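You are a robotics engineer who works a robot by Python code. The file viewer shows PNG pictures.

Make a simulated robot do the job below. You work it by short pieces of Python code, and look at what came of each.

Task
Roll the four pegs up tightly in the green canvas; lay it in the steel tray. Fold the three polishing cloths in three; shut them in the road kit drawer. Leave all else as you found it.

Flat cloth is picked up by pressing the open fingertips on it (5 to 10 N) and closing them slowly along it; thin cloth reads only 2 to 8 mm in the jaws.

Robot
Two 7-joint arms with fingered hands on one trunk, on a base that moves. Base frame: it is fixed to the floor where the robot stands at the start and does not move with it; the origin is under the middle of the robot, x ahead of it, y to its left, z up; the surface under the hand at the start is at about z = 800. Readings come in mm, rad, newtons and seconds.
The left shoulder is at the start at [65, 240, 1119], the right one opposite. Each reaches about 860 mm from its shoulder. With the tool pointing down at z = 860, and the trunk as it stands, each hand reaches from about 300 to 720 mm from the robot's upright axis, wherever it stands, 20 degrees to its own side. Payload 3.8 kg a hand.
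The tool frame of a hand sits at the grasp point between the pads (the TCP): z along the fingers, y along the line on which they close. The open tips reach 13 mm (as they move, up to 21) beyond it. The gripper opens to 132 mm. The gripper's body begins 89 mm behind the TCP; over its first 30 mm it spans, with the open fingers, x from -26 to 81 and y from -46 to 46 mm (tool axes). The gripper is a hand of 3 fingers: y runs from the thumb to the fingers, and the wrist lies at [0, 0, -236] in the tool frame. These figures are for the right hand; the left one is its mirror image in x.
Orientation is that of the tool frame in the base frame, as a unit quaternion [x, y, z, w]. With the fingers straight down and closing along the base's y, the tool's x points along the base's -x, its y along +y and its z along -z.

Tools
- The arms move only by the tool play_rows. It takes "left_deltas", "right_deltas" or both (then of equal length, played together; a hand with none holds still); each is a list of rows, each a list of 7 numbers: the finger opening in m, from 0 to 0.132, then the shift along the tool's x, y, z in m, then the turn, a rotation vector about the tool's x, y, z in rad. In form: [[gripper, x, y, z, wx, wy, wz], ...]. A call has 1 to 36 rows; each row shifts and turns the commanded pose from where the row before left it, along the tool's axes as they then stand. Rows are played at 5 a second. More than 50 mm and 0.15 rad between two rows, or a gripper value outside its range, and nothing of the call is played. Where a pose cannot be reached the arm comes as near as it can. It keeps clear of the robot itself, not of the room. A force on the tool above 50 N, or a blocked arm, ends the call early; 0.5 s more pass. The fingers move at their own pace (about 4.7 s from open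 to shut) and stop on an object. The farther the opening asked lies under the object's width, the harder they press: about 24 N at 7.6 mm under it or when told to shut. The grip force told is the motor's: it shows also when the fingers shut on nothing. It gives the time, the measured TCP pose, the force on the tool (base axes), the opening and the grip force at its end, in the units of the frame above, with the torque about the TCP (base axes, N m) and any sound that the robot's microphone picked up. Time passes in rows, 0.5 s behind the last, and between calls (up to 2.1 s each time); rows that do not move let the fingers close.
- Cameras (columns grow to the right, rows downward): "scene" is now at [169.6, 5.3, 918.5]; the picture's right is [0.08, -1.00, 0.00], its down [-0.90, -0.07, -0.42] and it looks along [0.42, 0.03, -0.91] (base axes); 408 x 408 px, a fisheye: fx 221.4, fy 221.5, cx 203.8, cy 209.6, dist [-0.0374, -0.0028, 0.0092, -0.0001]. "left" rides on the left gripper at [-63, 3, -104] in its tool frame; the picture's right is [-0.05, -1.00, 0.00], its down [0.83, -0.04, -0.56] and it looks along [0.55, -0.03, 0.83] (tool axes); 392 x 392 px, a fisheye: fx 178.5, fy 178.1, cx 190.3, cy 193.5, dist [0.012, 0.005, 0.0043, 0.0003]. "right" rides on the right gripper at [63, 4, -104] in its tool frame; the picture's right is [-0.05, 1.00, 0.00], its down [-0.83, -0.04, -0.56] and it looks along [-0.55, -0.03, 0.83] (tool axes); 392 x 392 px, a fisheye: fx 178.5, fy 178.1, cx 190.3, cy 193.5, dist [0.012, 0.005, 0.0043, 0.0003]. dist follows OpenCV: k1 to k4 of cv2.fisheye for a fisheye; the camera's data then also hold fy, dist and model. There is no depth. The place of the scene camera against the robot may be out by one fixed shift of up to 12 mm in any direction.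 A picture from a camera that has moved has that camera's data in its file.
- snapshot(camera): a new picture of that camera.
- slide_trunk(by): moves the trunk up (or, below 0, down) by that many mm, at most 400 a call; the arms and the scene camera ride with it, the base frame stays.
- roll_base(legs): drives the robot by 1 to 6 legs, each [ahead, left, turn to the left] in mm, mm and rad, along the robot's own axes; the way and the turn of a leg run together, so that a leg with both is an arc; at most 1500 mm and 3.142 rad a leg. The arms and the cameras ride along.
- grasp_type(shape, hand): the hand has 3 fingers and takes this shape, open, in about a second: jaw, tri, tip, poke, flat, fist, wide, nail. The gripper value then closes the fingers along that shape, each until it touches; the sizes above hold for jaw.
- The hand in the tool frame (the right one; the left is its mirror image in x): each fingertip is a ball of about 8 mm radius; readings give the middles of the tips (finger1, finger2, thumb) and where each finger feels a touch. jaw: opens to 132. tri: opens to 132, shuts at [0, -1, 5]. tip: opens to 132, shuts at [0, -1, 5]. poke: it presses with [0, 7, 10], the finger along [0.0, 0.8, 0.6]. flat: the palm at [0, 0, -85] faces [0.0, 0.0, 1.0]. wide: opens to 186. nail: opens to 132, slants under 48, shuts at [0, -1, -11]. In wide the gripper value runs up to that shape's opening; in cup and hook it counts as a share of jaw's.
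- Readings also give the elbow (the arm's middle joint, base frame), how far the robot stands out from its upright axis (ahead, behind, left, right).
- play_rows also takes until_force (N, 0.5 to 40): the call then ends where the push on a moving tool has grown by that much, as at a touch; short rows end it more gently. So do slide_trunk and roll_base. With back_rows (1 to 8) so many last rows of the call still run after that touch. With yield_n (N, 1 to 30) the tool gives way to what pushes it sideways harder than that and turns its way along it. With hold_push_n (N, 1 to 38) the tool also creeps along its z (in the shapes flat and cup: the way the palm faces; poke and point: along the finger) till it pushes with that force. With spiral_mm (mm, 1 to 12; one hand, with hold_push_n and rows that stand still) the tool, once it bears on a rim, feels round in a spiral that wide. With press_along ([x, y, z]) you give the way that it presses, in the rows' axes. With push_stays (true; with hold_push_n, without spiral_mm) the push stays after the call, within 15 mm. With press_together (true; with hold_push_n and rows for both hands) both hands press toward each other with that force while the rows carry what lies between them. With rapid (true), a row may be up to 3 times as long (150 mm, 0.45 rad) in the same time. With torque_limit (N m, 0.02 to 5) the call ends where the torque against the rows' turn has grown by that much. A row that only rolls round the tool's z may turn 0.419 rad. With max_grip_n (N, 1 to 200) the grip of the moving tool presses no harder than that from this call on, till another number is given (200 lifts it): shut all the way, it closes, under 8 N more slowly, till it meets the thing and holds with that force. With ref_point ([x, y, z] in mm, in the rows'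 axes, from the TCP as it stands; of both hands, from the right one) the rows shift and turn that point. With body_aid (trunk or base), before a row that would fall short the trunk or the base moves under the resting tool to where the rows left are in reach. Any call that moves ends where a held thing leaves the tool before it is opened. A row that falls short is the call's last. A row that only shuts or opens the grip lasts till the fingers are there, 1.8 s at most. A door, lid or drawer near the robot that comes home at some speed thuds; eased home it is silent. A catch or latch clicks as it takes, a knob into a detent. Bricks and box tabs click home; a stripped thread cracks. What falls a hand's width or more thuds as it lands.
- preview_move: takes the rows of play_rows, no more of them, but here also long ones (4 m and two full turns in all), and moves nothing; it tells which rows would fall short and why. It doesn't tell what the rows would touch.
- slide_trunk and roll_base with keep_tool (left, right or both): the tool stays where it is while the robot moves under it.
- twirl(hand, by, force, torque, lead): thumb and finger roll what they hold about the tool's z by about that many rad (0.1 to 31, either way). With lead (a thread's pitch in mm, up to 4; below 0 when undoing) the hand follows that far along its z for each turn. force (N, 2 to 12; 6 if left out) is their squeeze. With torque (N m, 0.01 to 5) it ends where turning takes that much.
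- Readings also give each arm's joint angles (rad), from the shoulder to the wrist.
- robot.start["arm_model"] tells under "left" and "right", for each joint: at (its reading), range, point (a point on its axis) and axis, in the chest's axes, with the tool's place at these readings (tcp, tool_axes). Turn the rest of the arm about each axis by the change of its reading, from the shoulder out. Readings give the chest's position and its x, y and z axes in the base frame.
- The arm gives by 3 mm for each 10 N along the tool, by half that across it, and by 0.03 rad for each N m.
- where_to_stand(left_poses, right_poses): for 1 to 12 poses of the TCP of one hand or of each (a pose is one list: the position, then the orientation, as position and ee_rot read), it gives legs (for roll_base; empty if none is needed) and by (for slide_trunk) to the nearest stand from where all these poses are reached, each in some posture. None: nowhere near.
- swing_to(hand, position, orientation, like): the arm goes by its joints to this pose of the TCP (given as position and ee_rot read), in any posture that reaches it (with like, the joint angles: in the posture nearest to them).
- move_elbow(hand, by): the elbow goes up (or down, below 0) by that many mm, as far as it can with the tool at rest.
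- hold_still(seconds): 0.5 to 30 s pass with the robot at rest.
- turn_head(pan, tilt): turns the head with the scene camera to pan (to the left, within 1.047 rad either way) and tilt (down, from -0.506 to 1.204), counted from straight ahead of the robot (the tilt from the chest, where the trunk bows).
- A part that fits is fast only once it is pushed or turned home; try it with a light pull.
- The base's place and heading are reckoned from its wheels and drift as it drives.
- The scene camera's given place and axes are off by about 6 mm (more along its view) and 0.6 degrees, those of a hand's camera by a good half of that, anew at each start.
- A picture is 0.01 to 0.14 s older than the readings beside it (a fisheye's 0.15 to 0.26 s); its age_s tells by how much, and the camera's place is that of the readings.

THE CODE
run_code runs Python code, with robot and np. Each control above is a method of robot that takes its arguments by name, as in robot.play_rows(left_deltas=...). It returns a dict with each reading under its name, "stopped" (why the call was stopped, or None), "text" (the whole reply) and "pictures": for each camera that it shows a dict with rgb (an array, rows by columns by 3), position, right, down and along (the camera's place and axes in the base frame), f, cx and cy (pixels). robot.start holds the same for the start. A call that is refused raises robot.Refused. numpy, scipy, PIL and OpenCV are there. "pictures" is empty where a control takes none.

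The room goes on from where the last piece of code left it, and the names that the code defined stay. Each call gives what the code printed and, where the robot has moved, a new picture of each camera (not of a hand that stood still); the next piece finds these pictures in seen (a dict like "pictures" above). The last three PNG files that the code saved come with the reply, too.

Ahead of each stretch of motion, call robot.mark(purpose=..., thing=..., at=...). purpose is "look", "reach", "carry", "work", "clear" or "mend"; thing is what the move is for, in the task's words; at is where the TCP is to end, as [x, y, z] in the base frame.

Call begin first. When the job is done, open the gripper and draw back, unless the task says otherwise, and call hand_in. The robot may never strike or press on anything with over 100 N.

Request:
begin()

```text
The code runs in /workdir/runs/start0.
time_s: 0.0
left_position: [428.2, 261.5, 843.7]
left_ee_rot: [0.0, 1.0, 0.004, 0.001]
left_force: [0.0, 0.0, 0.0]
left_moment: [0.0, 0.0, 0.0]
left_width: 131.9
left_grip_force: 0.3
left_shape: jaw
left_fingertips: [[-12.3, 73.4, 5.4], [12.1, 73.8, 5.3], [0.6, -75.8, 3.8]]
left_joint angles: [1.122, 1.243, -0.723, 2.08, -1.747, 1.672, -0.545]
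left_elbow: [250.0, 498.0, 1057.0]
right_position: [554.8, -251.8, 831.3]
right_ee_rot: [0.003, 1.0, -0.003, 0.002]
right_force: [0.0, 0.0, 0.0]
right_moment: [0.0, 0.0, 0.0]
right_width: 131.9
right_grip_force: 0.1
right_shape: jaw
right_fingertips: [[11.2, 73.8, 5.1], [-11.7, 73.9, 4.7], [0.4, -75.1, 3.7]]
right_joint angles: [1.36, 1.007, -0.871, 1.527, 1.328, -1.649, -0.813]
right_elbow: [318.2, -432.1, 1051.0]
trunk travel left (down, up): [-420.0, 62.0]
robot x, y, heading: [-0.7, 0.2, -0.001]
stands out: [610.0, 280.0, 570.0, 510.0]
chest position: [25.6, -0.0, 1122.2]
chest axes: [[0.9342, 0.0, -0.3569], [0.0, 1.0, 0.0], [0.3569, 0.0, 0.9342]]
head pan, tilt: [0.079, 1.138]
at 0 s; pictures: scene, right, left
```

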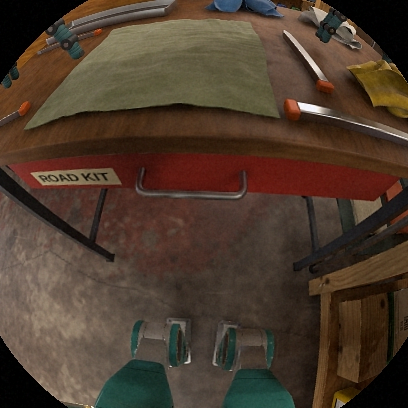

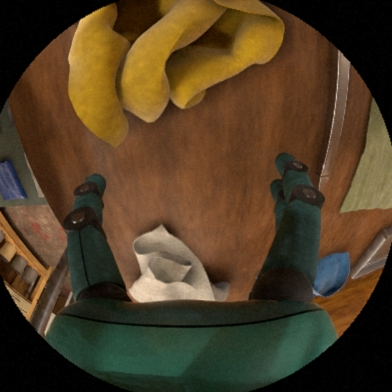

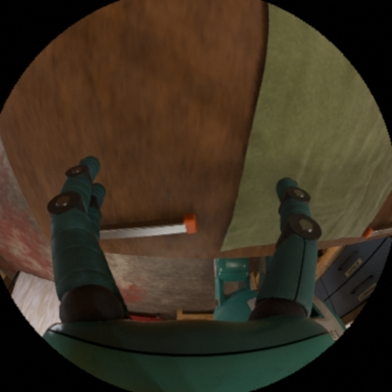

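```python
import numpy as np, cv2
from PIL import Image
print(robot.start.keys())
for k,v in robot.start['pictures'].items():
    print(k,{a:b for a,b in v.items() if a!='rgb'})
def save(p,name,s=3,crop=None):
    im=p['rgb']
    if crop: im=im[crop[1]:crop[3],crop[0]:crop[2]]
    im=cv2.resize(np.ascontiguousarray(im),None,fx=s,fy=s,interpolation=cv2.INTER_CUBIC)
    Image.fromarray(im).save(name)
for k,v in robot.start['pictures'].items(): save(v,k+'.png')
print(robot.start['arm_model'])
print([m for m in dir(robot) if not m.startswith('_')])
```

```text
dict_keys(['stopped', 'text', 'time_s', 'left_position', 'left_ee_rot', 'left_force', 'left_moment', 'left_width', 'left_grip_force', 'left_shape', 'left_fingertips', 'left_joint angles', 'left_elbow', 'right_position', 'right_ee_rot', 'right_force', 'right_moment', 'right_width', 'right_grip_force', 'right_shape', 'right_fingertips', 'right_joint angles', 'right_elbow', 'trunk travel left (down, up)', 'robot x, y, heading', 'stands out', 'chest position', 'chest axes', 'head pan, tilt', 'pictures', 'arm_model'])
scene {'position': array([169.6,   5.3, 918.5]), 'right': array([ 0.0779, -0.997 ,  0.    ]), 'down': array([-0.9048, -0.0707, -0.42  ]), 'along': array([ 0.4188,  0.0327, -0.9075]), 'f': 221.4, 'cx': 203.8, 'cy': 209.6, 'fy': 221.5, 'dist': array([-0.0374, -0.0028,  0.0092, -0.0001]), 'model': 'fisheye', 'age_s': 0.189}
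right {'position': array([ 491.9, -247.5,  933.6]), 'right': array([ 0.0584,  0.9983, -0.0052]), 'down': array([ 0.8281, -0.0455,  0.5587]), 'along': array([ 0.5575, -0.0369, -0.8294]), 'f': 178.5, 'cx': 190.3, 'cy': 193.5, 'fy': 178.1, 'dist': array([0.012 , 0.005 , 0.0043, 0.0003]), 'model': 'fisheye', 'age_s': 0.174}
left {'position': array([491.7, 264.2, 947.7]), 'right': array([ 0.0508, -0.9986, -0.0097]), 'down': array([-0.8317, -0.0476,  0.5531]), 'along': array([-0.5528, -0.02  , -0.8331]), 'f': 178.5, 'cx': 190.3, 'cy': 193.5, 'fy': 178.1, 'dist': array([0.012 , 0.005 , 0.0043, 0.0003]), 'model': 'fisheye', 'age_s': 0.226}
{'left': {'at': [1.12137, 1.24285, -0.72239, 2.08078, -1.74673, 1.67272, -0.54384], 'range': [[-1.15192, 2.96706], [-0.40143, 2.56563], [-2.56563, 2.56563], [0.03491, 2.51327], [-2.86234, 2.86234], [-2.00713, 2.00713], [-3.00197, 3.00197]], 'point': [[20.0, 173.9, 0.0], [38.4, 239.5, 11.0], [89.6, 321.6, 10.6], [232.9, 498.2, 18.7], [300.7, 431.7, 48.9], [391.1, 259.2, 103.9], [410.8, 259.7, 52.5]], 'axis': [[0.0, -0.9553, -0.2955], [0.4344, -0.2662, 0.8605], [-0.5292, -0.8485, 0.0047], [0.2596, -0.1671, -0.9511], [-0.4467, 0.8524, -0.2717], [0.7975, 0.517, 0.3109], [-0.358, -0.0092, 0.9337]], 'slides': [False, False, False, False, False, False, False], 'tcp': [475.8, 261.4, -116.8], 'tool_axes': [[-0.9337, 0.0005, -0.358], [-0.0029, 1.0, 0.0088], [0.358, 0.0092, -0.9337]]}, 'right': {'at': [1.35909, 1.00671, -0.87005, 1.52716, 1.32907, -1.65003, -0.8135], 'range': [[-1.15192, 2.96706], [-0.40143, 2.56563], [-2.56563, 2.56563], [0.03491, 2.51327], [-2.86234, 2.86234], [-2.00713, 2.00713], [-3.00197, 3.00197]], 'point': [[20.0, -173.9, 0.0], [39.9, -238.2, 15.4], [111.9, -302.7, 19.2], [298.0, -432.3, 37.8], [381.3, -388.1, 70.2], [513.4, -250.3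, 137.4], [533.2, -250.6, 86.1]], 'axis': [[0.0, -0.9553, 0.2955], [-0.2102, -0.2889, -0.934], [0.7435, -0.6676, 0.0392], [-0.2486, -0.2216, 0.9429], [0.6525, 0.6811, 0.3321], [0.6354, -0.7306, 0.2498], [0.3599, -0.006, -0.933]], 'slides': [False, False, False, False, False, False, False], 'tcp': [598.5, -251.7, -83.1], 'tool_axes': [[-0.933, 0.0058, -0.3599], [0.0076, 1.0, -0.0035], [0.3599, -0.006, -0.933]]}}
['Refused', 'start']
at 0 s; pictures: scene.png, right.png, left.png
```

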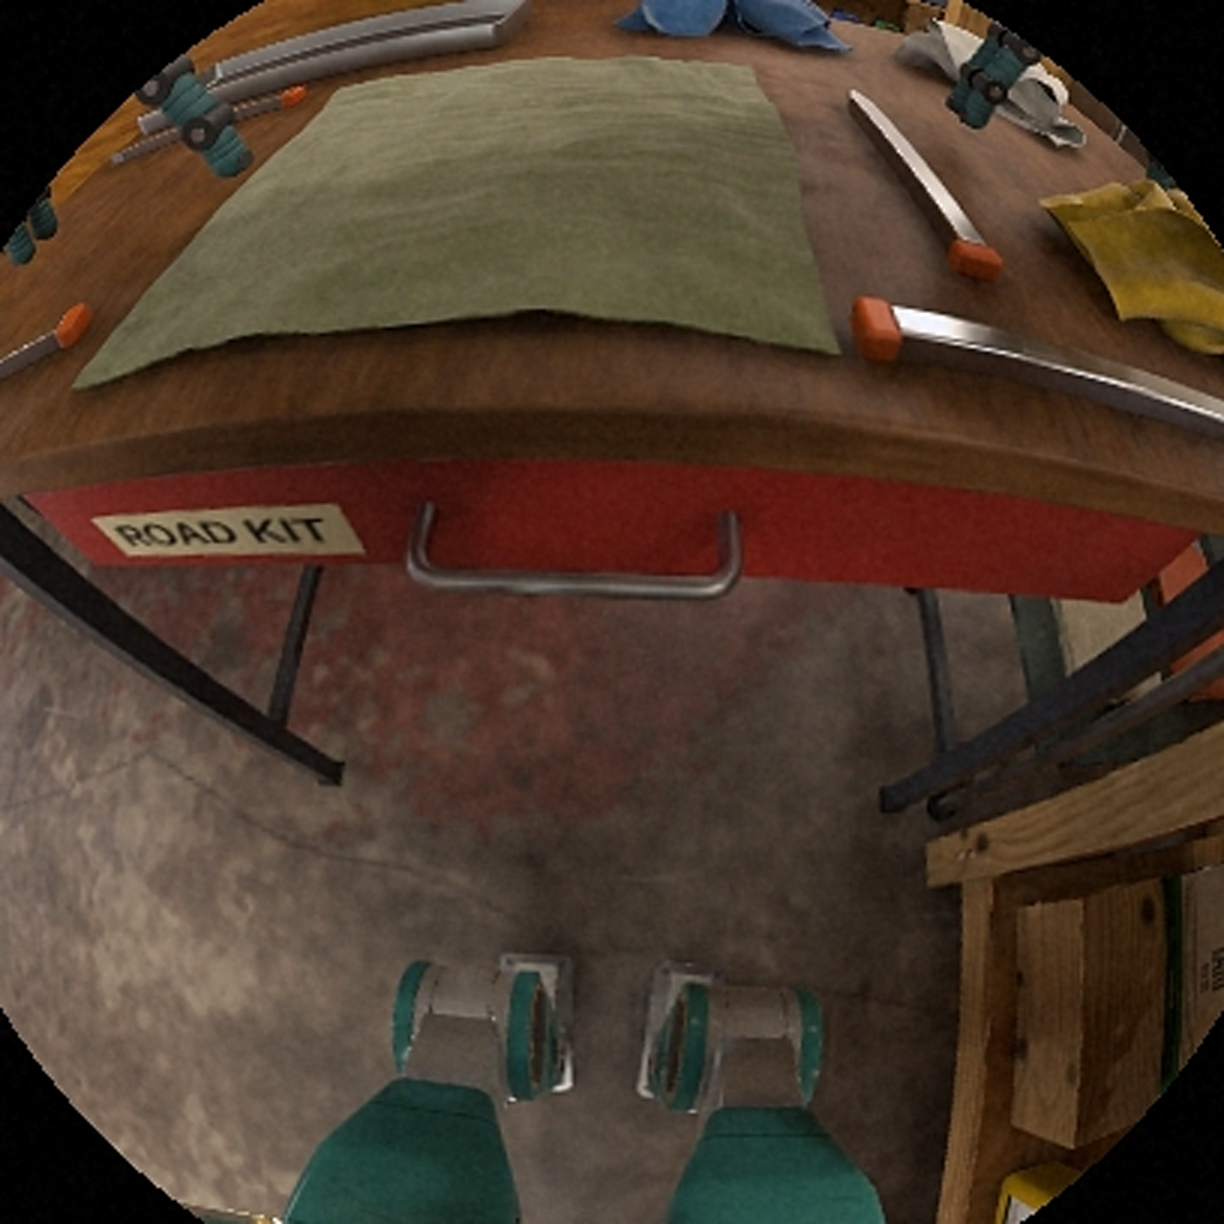

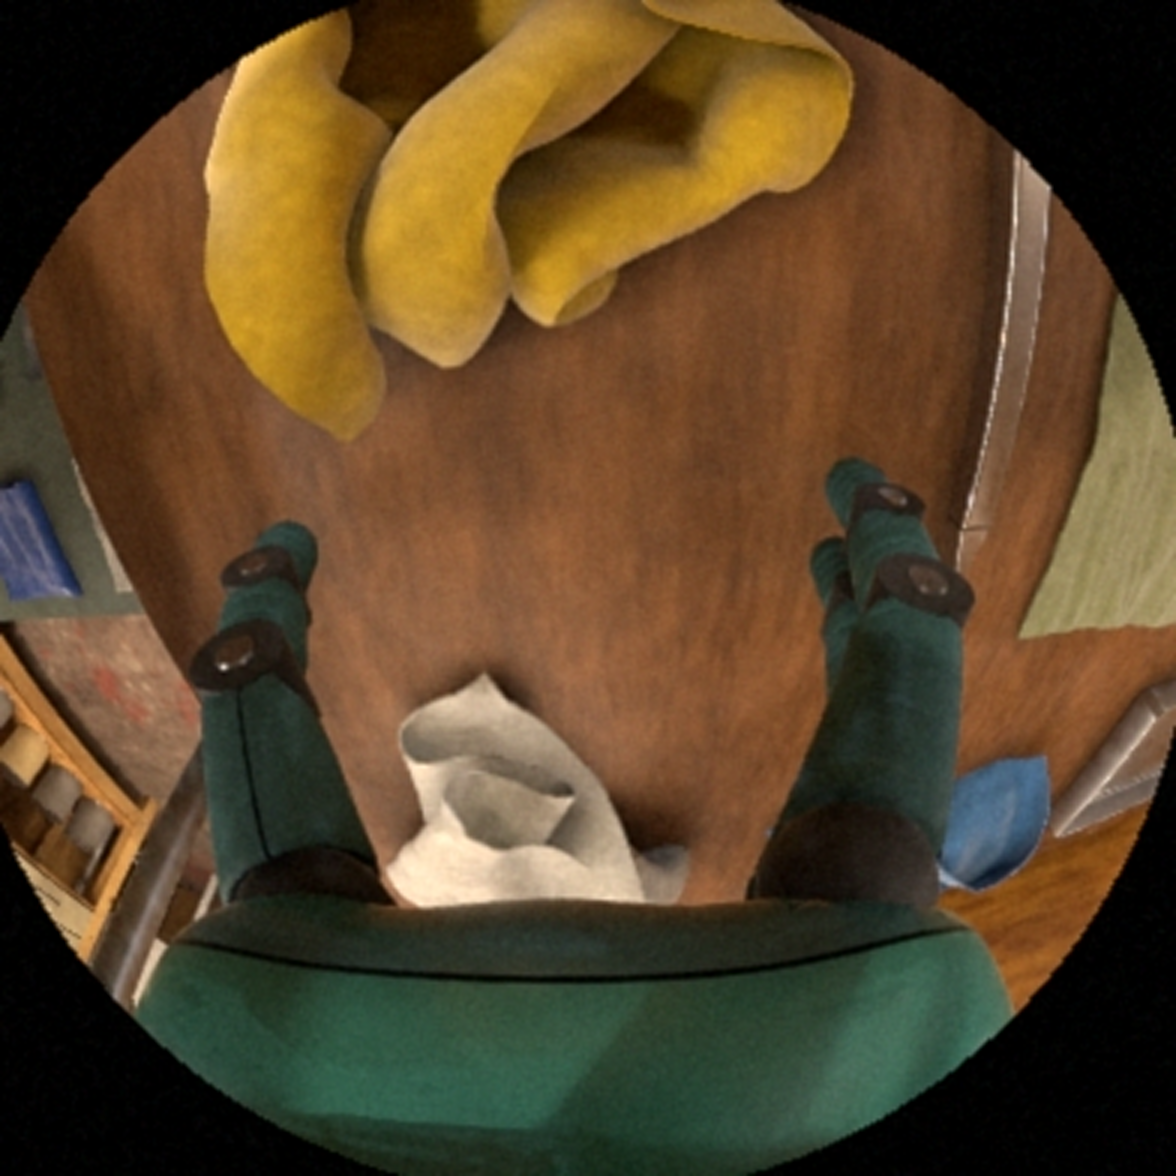

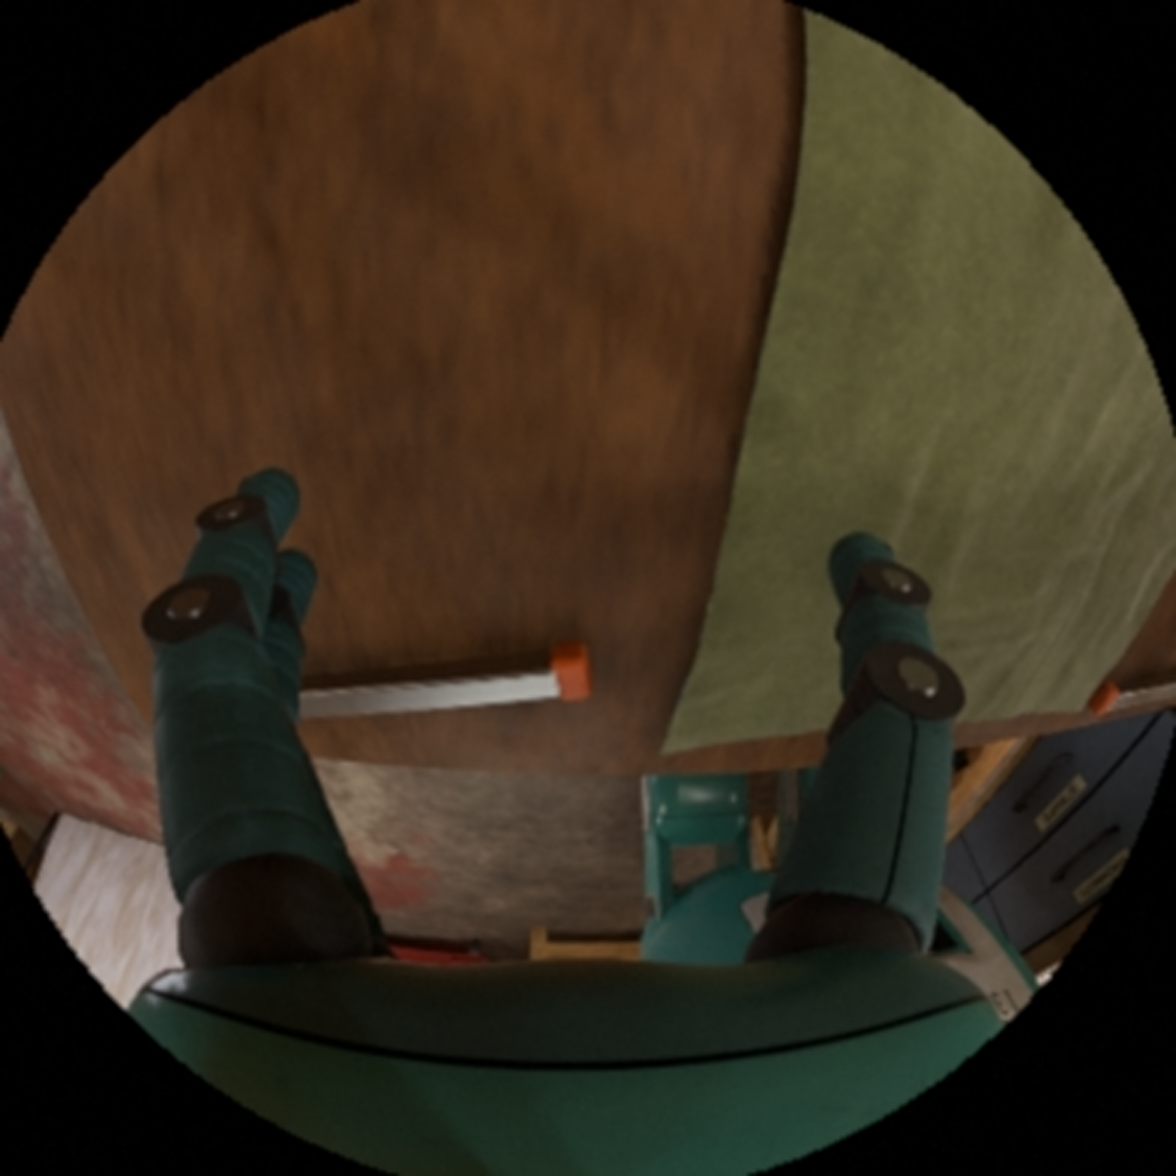

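```python
from scipy.spatial.transform import Rotation as Rot
def proj(p,P):
    P=np.asarray(P,float); d=P-p['position']
    x=d@p['right']; y=d@p['down']; z=d@p['along']
    r=np.hypot(x,y); th=np.arctan2(r,z); k=p['dist']
    td=th*(1+k[0]*th**2+k[1]*th**4+k[2]*th**6+k[3]*th**8)
    s=td/np.maximum(r,1e-9)
    return np.stack([p['cx']+p['f']*x*s,p['cy']+p['fy']*y*s],-1),th
def ray(p,u,v):
    x=(u-p['cx'])/p['f']; y=(v-p['cy'])/p['fy']; td=np.hypot(x,y); k=p['dist']; th=td
    for i in range(30):
        th=td/(1+k[0]*th**2+k[1]*th**4+k[2]*th**6+k[3]*th**8)
    s=np.sin(th)/max(td,1e-9)
    d=x*s*p['right']+y*s*p['down']+np.cos(th)*p['along']
    return d/np.linalg.norm(d)
def onz(p,u,v,z=800):
    d=ray(p,u,v); t=(z-p['position'][2])/d[2]
    return p['position']+t*d
def tri(obs):
    A=np.zeros((3,3));b=np.zeros(3)
    for p,u,v in obs:
        d=ray(p,u,v);M=np.eye(3)-np.outer(d,d);A+=M;b+=M@p['position']
    X=np.linalg.solve(A,b)
    return X,[float(np.linalg.norm(np.cross(ray(p,u,v),X-p['position']))) for p,u,v in obs]
def top(p,name=None,xr=(250,950),yr=(-600,600),z=800,s=1.0,grid=50,gain=1.0):
    xs=np.arange(xr[1],xr[0],-1/s); ys=np.arange(yr[1],yr[0],-1/s)
    X,Y=np.meshgrid(xs,ys,indexing='ij')
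    uv,th=proj(p,np.stack([X,Y,np.full_like(X,z)],-1))
    im=cv2.remap(np.ascontiguousarray(p['rgb']),uv[...,0].astype(np.float32),uv[...,1].astype(np.float32),cv2.INTER_CUBIC)
    im[th>1.35]=0
    im=np.clip(im*float(gain),0,255).astype(np.uint8)
    if grid:
        ov=im.copy()
        for x in range(int(np.ceil(xr[0]/grid))*grid,int(xr[1])+1,grid):
            r=int(round((xr[1]-x)*s)); cv2.line(ov,(0,r),(im.shape[1],r),(255,255,255),1)
        for y in range(int(np.ceil(yr[0]/grid))*grid,int(yr[1])+1,grid):
            c=int(round((yr[1]-y)*s)); cv2.line(ov,(c,0),(c,im.shape[0]),(255,255,255),1)
        im=cv2.addWeighted(im,0.75,ov,0.25,0)
        for x in range(int(np.ceil(xr[0]/grid))*grid,int(xr[1])+1,grid):
            r=int(round((xr[1]-x)*s)); cv2.putText(im,str(x),(2,r-2),0,0.4,(0,255,255),1)
        for y in range(int(np.ceil(yr[0]/grid))*grid,int(yr[1])+1,grid):
            c=int(round((yr[1]-y)*s)); cv2.putText(im,str(y),(c+1,12),0,0.4,(0,255,255),1)
    if name: Image.fromarray(im).save(name)
    return im
P0=robot.start['pictures']
robot.mark(purpose='look',thing='the table with canvas, pegs and cloths',at=[428,261,844])
r=robot.turn_head(pan=0.0,tilt=0.35)
print(r['text'])
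s1=r['pictures']['scene'] if r['pictures'] else robot.snapshot(camera='scene')['pictures']['scene']
save(s1,'scene.png'); top(s1,'top1.png'); top(P0['scene'],'top0.png')
```

```text
time_s: 1.5
left_position: [428.2, 261.5, 843.7]
left_ee_rot: [0.0, 1.0, 0.004, 0.001]
left_force: [-0.1, 0.0, -0.1]
left_moment: [0.0, -0.02, 0.0]
left_width: 131.9
left_grip_force: 0.1
left_shape: jaw
left_fingertips: [[-12.3, 73.4, 5.4], [12.1, 73.8, 5.3], [0.6, -75.8, 3.8]]
left_joint angles: [1.122, 1.243, -0.723, 2.08, -1.747, 1.672, -0.545]
left_elbow: [250.0, 498.0, 1057.0]
right_position: [554.8, -251.8, 831.3]
right_ee_rot: [0.003, 1.0, -0.003, 0.002]
right_force: [-0.1, -0.3, 0.3]
right_moment: [0.04, -0.01, 0.0]
right_width: 131.9
right_grip_force: 0.0
right_shape: jaw
right_fingertips: [[11.2, 73.8, 5.1], [-11.7, 73.9, 4.7], [0.4, -75.1, 3.7]]
right_joint angles: [1.36, 1.007, -0.871, 1.527, 1.328, -1.649, -0.813]
right_elbow: [318.2, -432.1, 1051.0]
trunk travel left (down, up): [-420.0, 62.0]
robot x, y, heading: [-0.7, 0.2, -0.001]
stands out: [610.0, 280.0, 570.0, 510.0]
chest position: [25.6, -0.0, 1122.2]
chest axes: [[0.9342, 0.0, -0.3569], [0.0, 1.0, 0.0], [0.3569, 0.0, 0.9342]]
head pan, tilt: [0.0, 0.351]
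at 2 s; pictures: scene, scene.png, top1.png, top0.png
```

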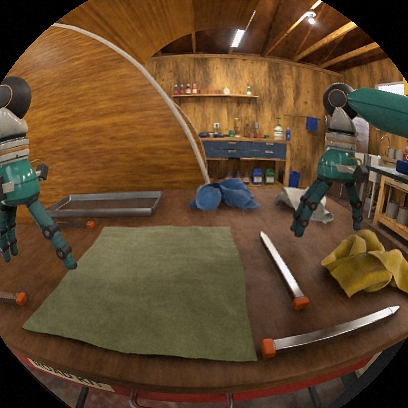

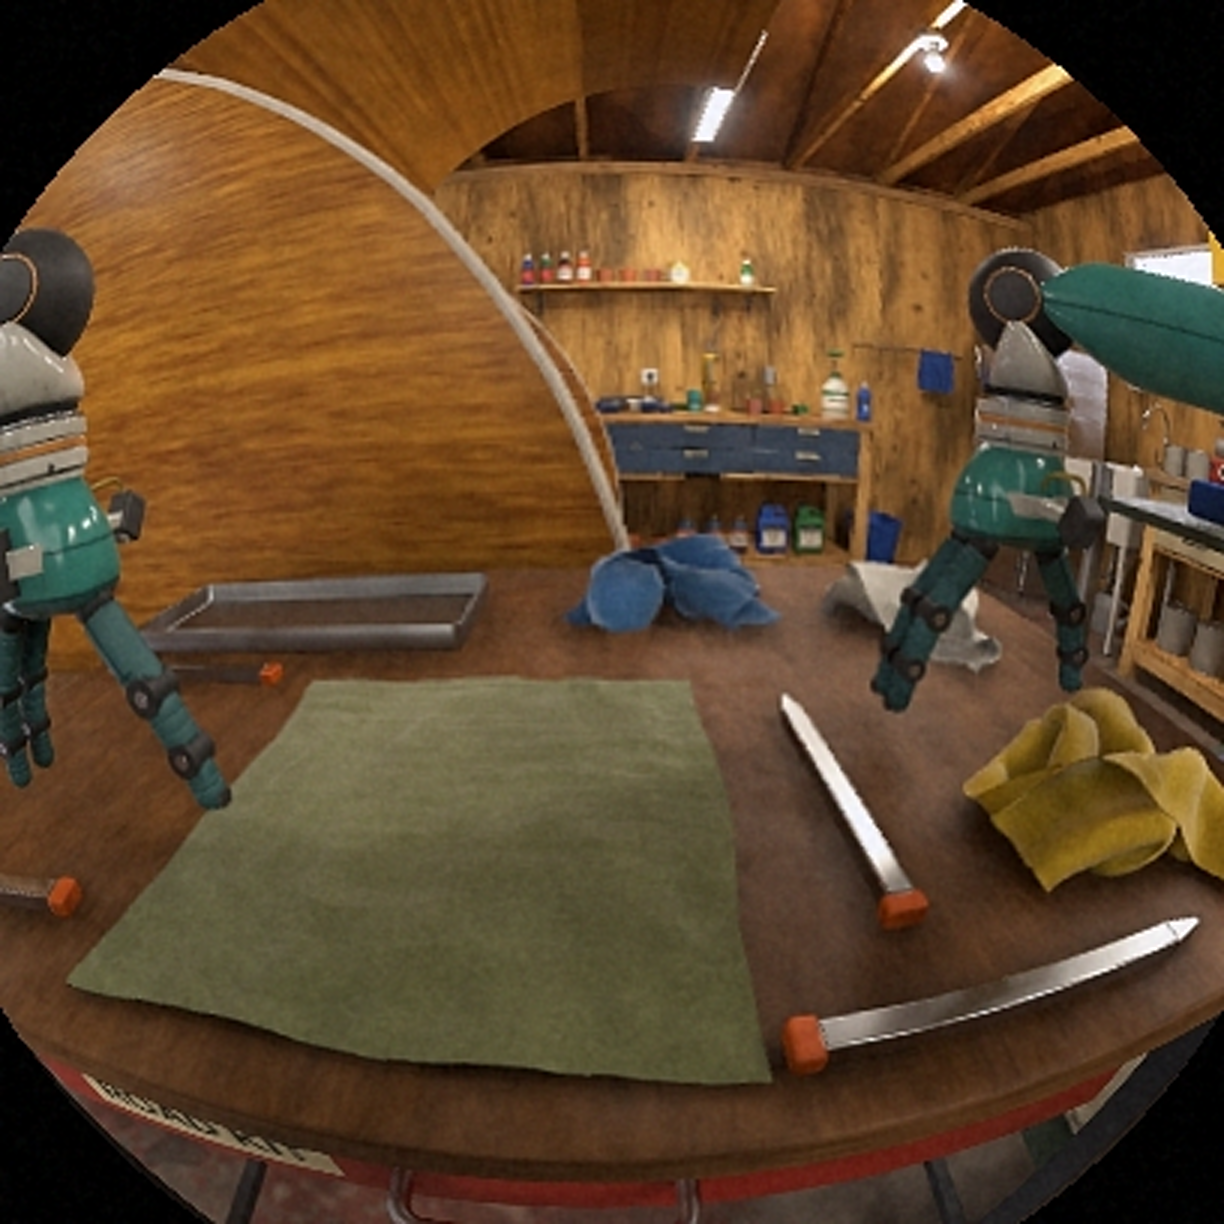

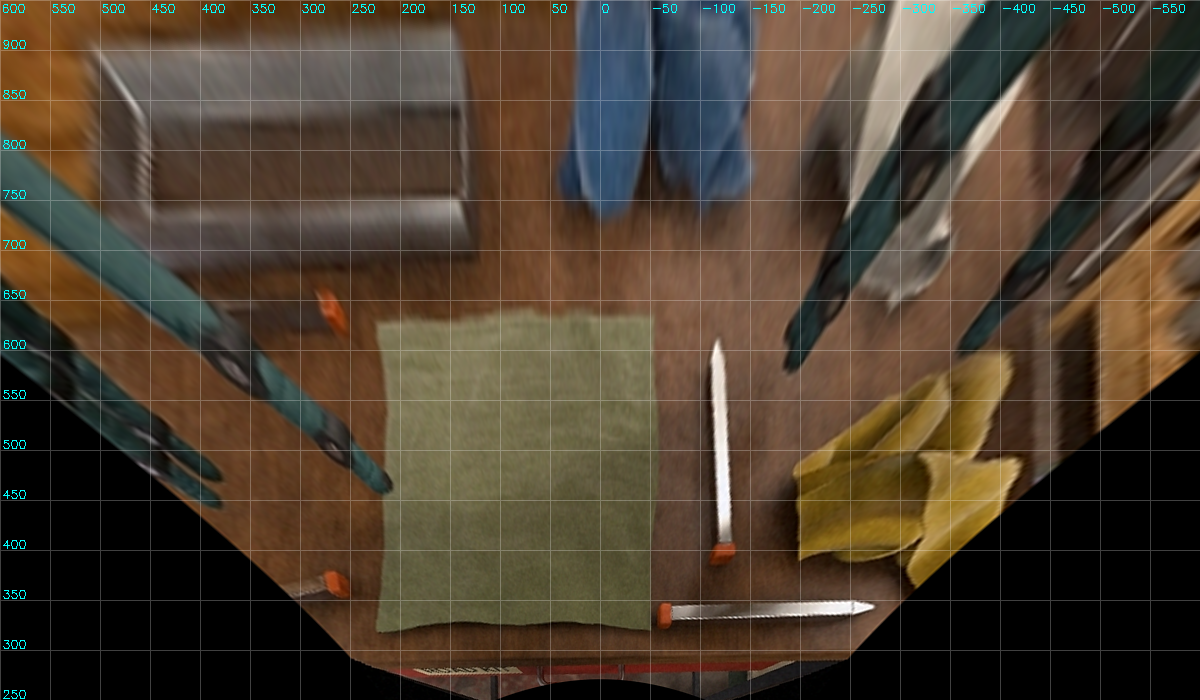

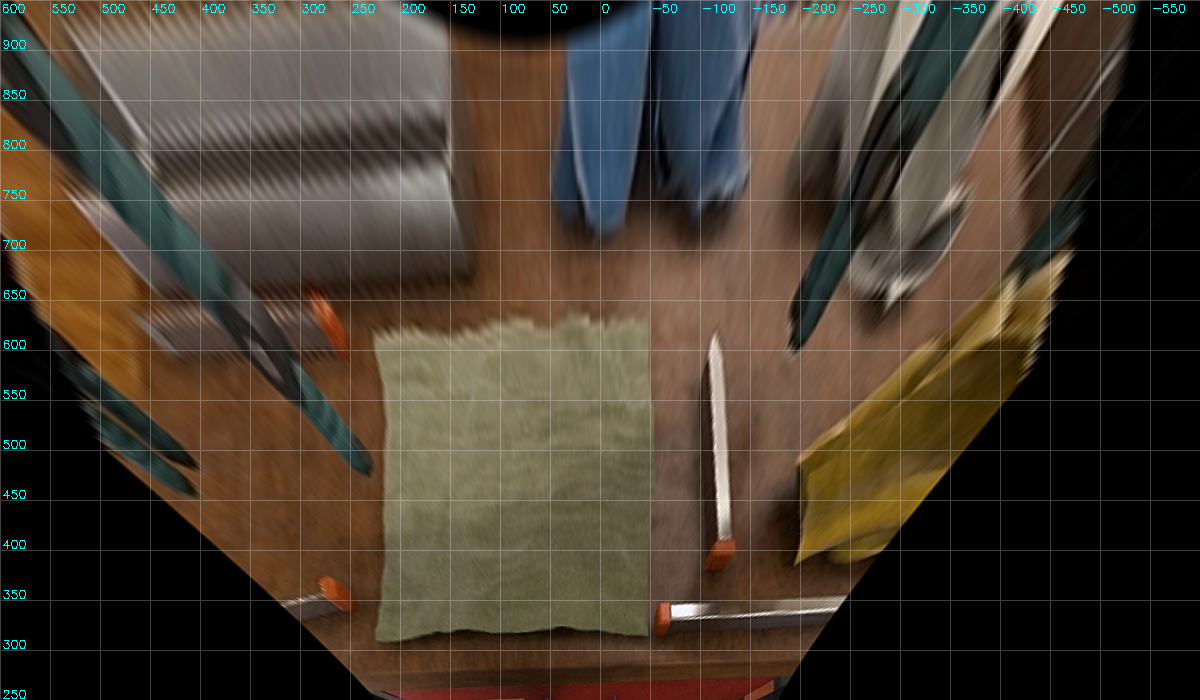

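```python
print({a:b for a,b in s1.items() if a!='rgb'})
top(P0['right'],'topR.png',xr=(350,1100),yr=(-600,400),s=1.1); top(P0['left'],'topL.png',xr=(200,700),yr=(-150,600),s=1.5,gain=1.5)
```

```text
{'position': array([211.7,   0. , 992.3]), 'right': array([ 3.e-04, -1.e+00,  0.e+00]), 'down': array([-3.44e-01, -1.00e-04, -9.39e-01]), 'along': array([ 9.39e-01,  3.00e-04, -3.44e-01]), 'f': 221.4, 'cx': 203.8, 'cy': 209.6, 'fy': 221.5, 'dist': array([-0.0374, -0.0028,  0.0092, -0.0001]), 'model': 'fisheye', 'age_s': 0.178}
at 2 s; pictures: topR.png, topL.png
```

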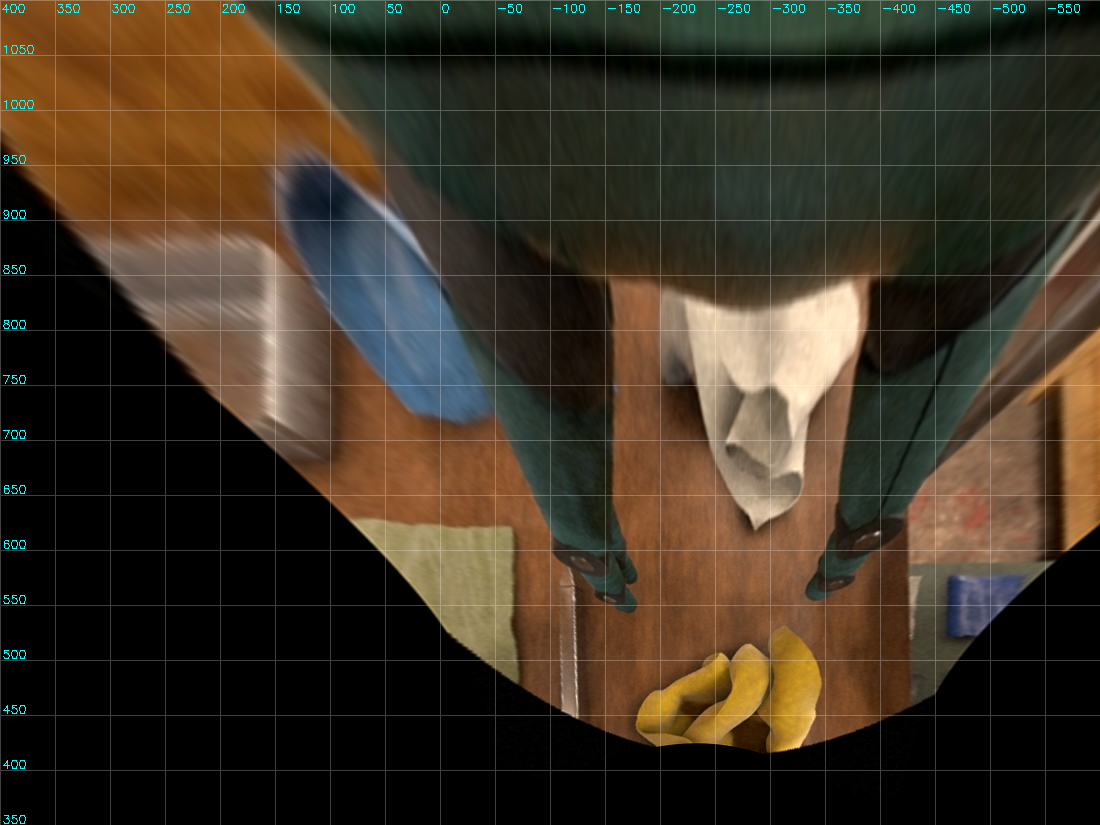

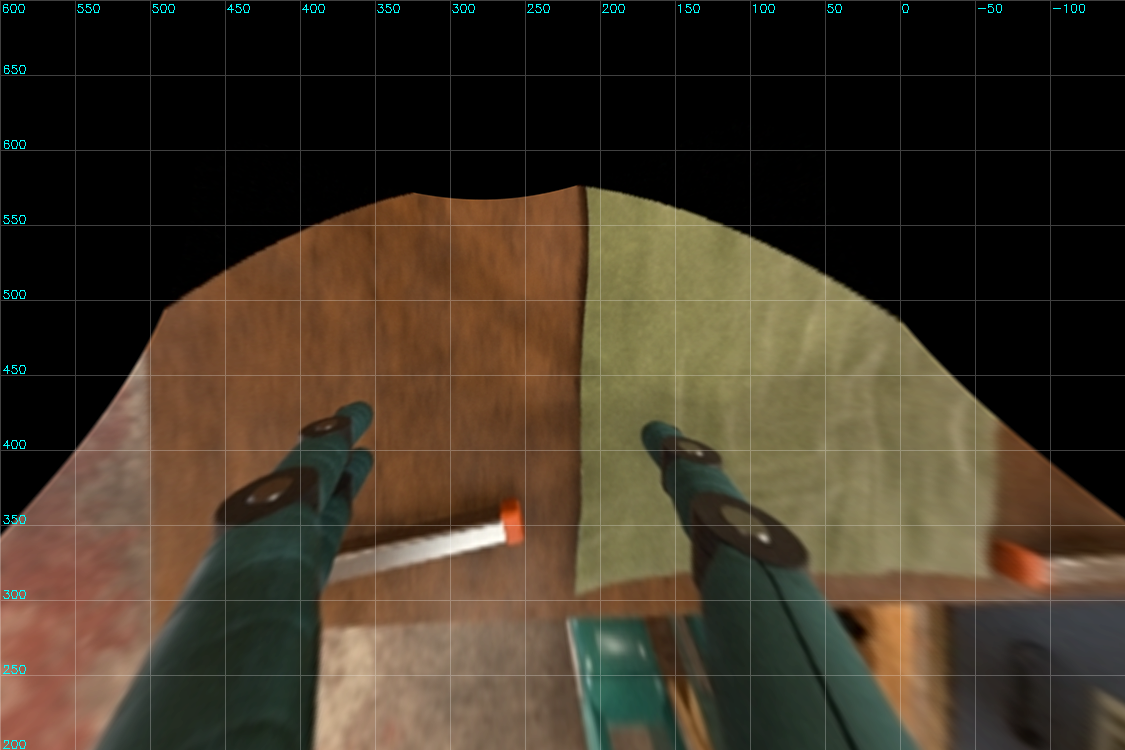

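```python
def snap(c): return robot.snapshot(camera=c)['pictures'][c]
robot.mark(purpose='look',thing='the left pegs and the steel tray',at=[428,261,844])
r=robot.turn_head(pan=0.6,tilt=0.3)
s2=snap('scene'); save(s2,'a.png')
robot.mark(purpose='look',thing='the polishing cloths',at=[555,-252,831])
r=robot.turn_head(pan=-0.45,tilt=0.3)
s3=snap('scene'); save(s3,'b.png')
a=top(s2,None,xr=(250,950),yr=(0,650));b=top(s3,None,xr=(250,950),yr=(-550,0))
Image.fromarray(np.hstack([a,b])).save('c.png')
```

```text
at 5 s; pictures: scene, a.png, b.png, c.png
```

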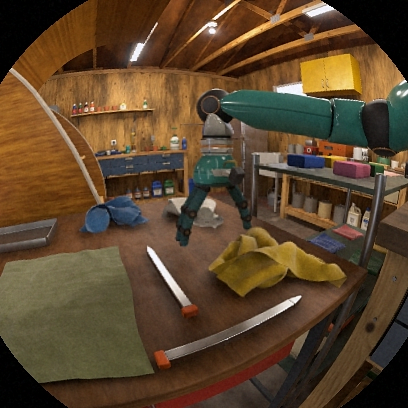

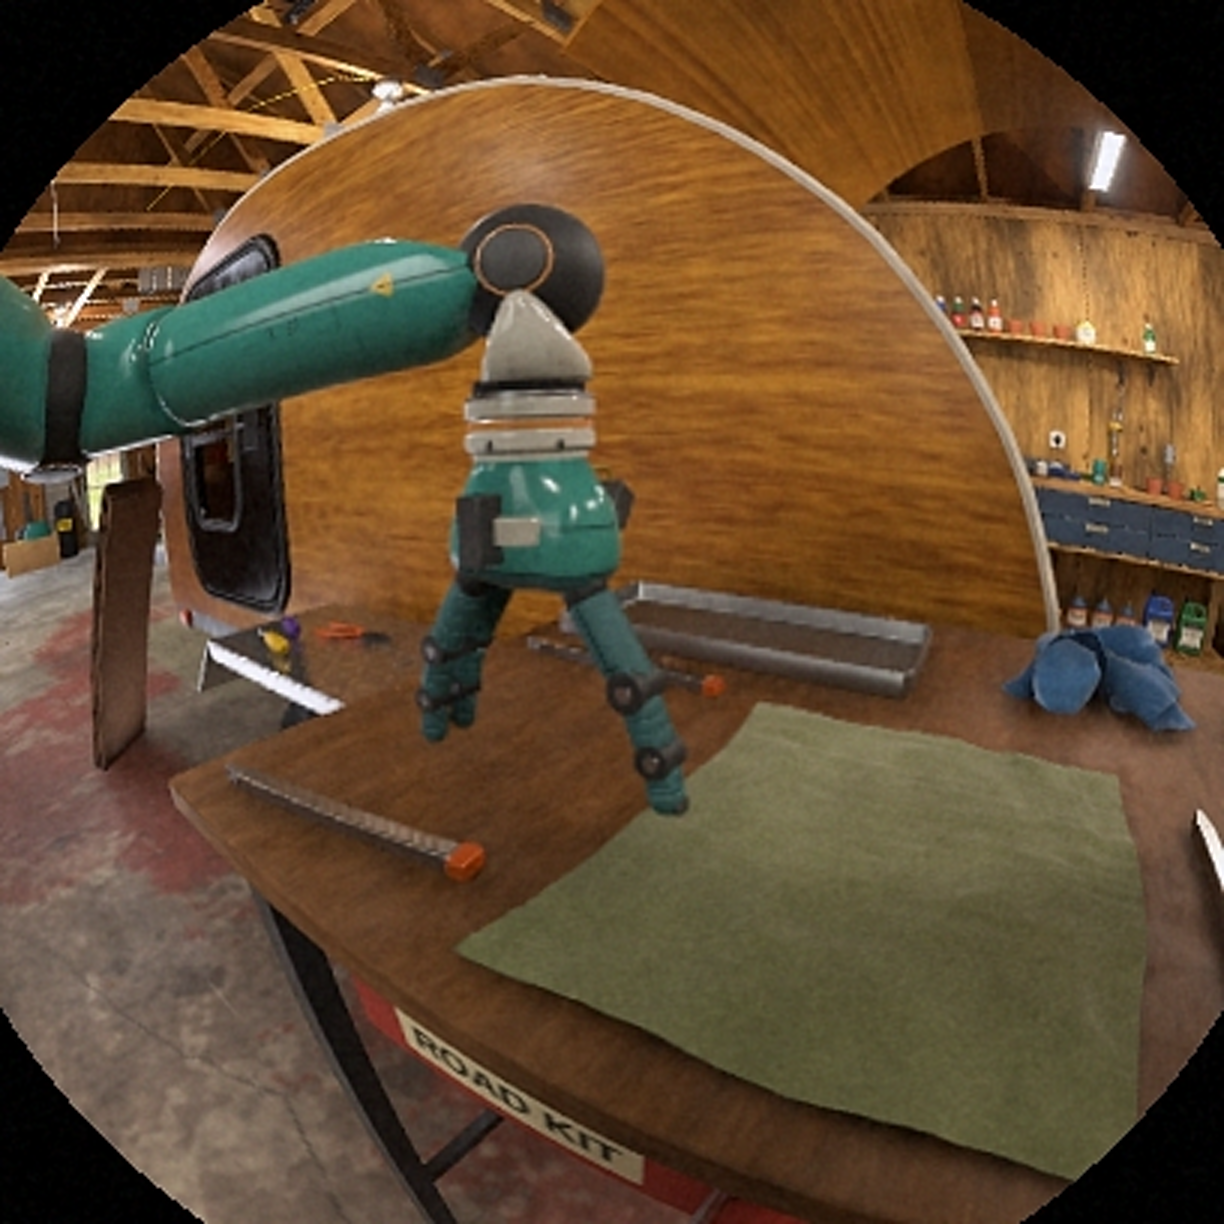

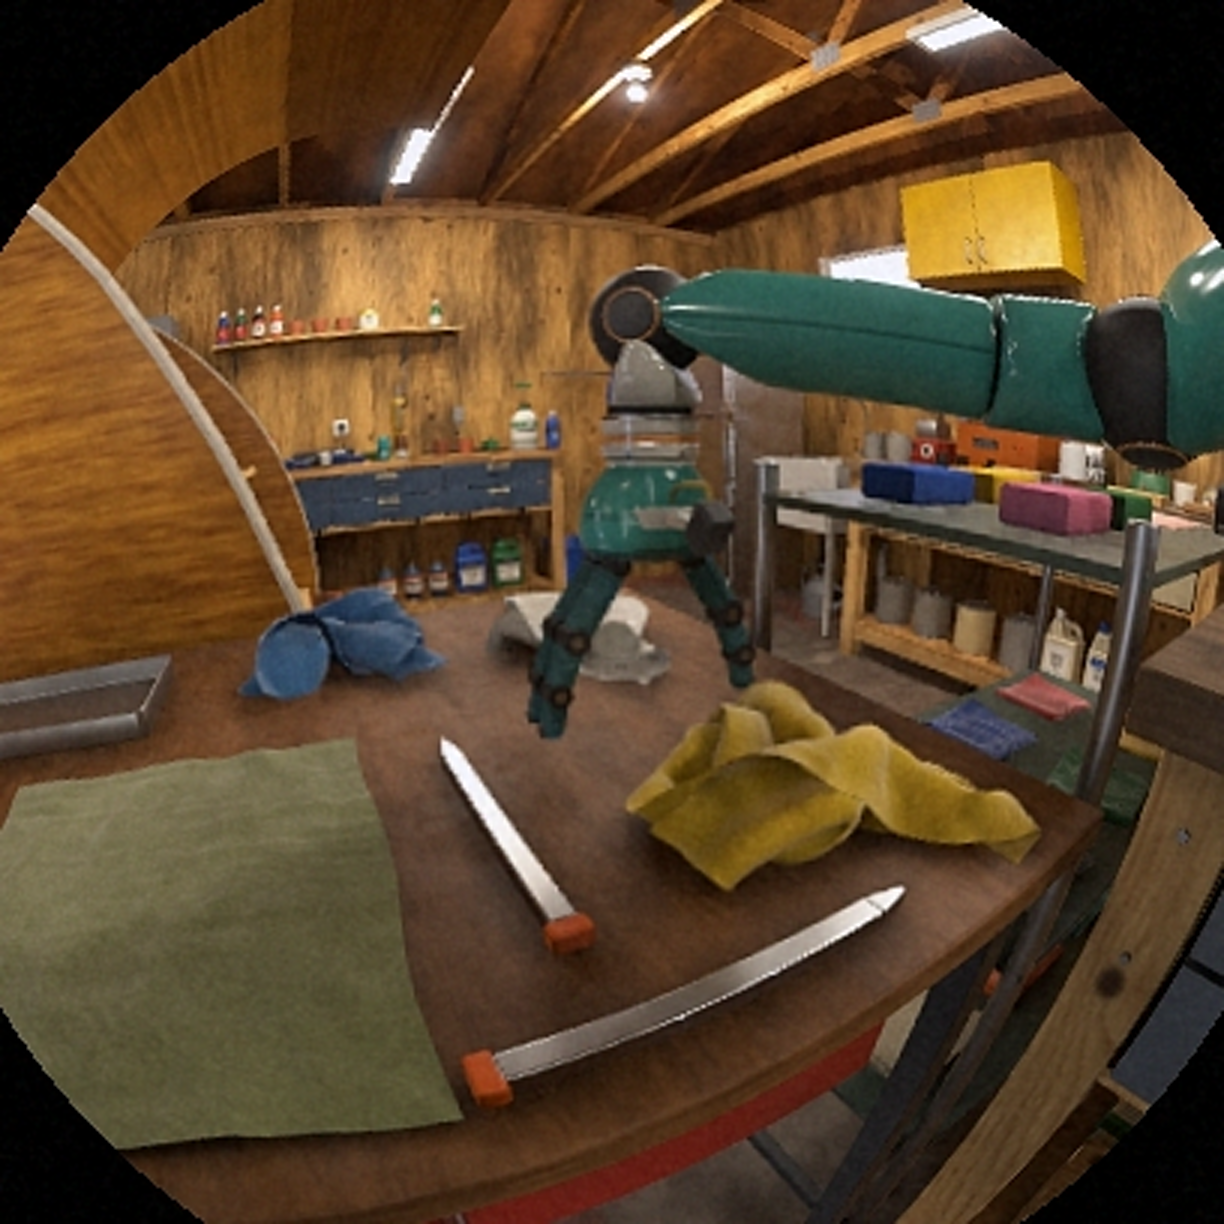

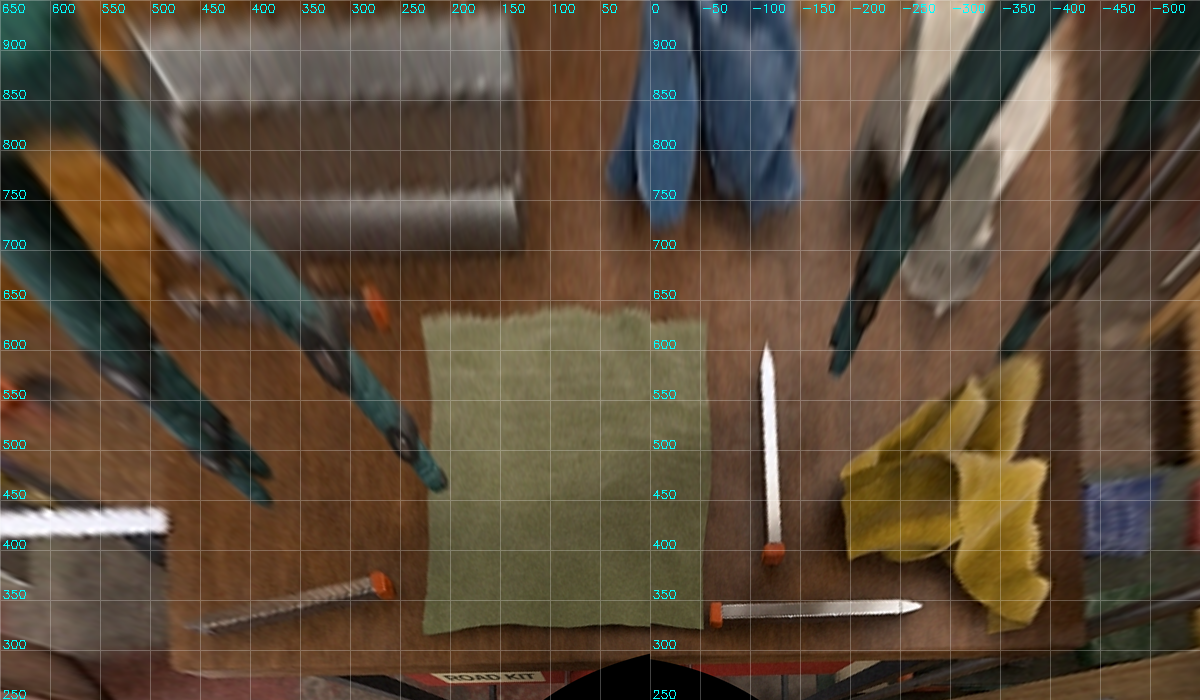

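```python
def avg(c,n=6):
    ps=[snap(c) for i in range(n)]
    p=dict(ps[-1]); p['rgb']=np.clip(np.mean([q['rgb'].astype(float) for q in ps],0)+0.5,0,255).astype(np.uint8)
    return p
def zoom(p,crop,s=8,gain=1.0,name=None,step=10):
    im=p['rgb'][crop[1]:crop[3],crop[0]:crop[2]]
    im=cv2.resize(np.ascontiguousarray(im),None,fx=s,fy=s,interpolation=cv2.INTER_CUBIC)
    im=np.clip(im*float(gain),0,255).astype(np.uint8)
    for u in range(int(np.ceil(crop[0]/step))*step,crop[2],step):
        c=int((u-crop[0]+0.5)*s); cv2.line(im,(c,0),(c,8),(0,255,255),1); cv2.putText(im,str(u),(c-10,20),0,0.4,(0,255,255),1)
    for v in range(int(np.ceil(crop[1]/step))*step,crop[3],step):
        c=int((v-crop[1]+0.5)*s); cv2.line(im,(0,c),(8,c),(0,255,255),1); cv2.putText(im,str(v),(10,c+4),0,0.4,(0,255,255),1)
    if name: Image.fromarray(im).save(name)
    return im
s3=avg('scene')
zoom(s3,(130,230,320,380),6,1.3,'a.png')
zoom(P0['scene'],(270,20,408,150),8,1.3,'b.png')
zoom(P0['left'],(90,200,250,265),7,1.5,'c.png')
```

```text
at 5 s; pictures: a.png, b.png, c.png
```

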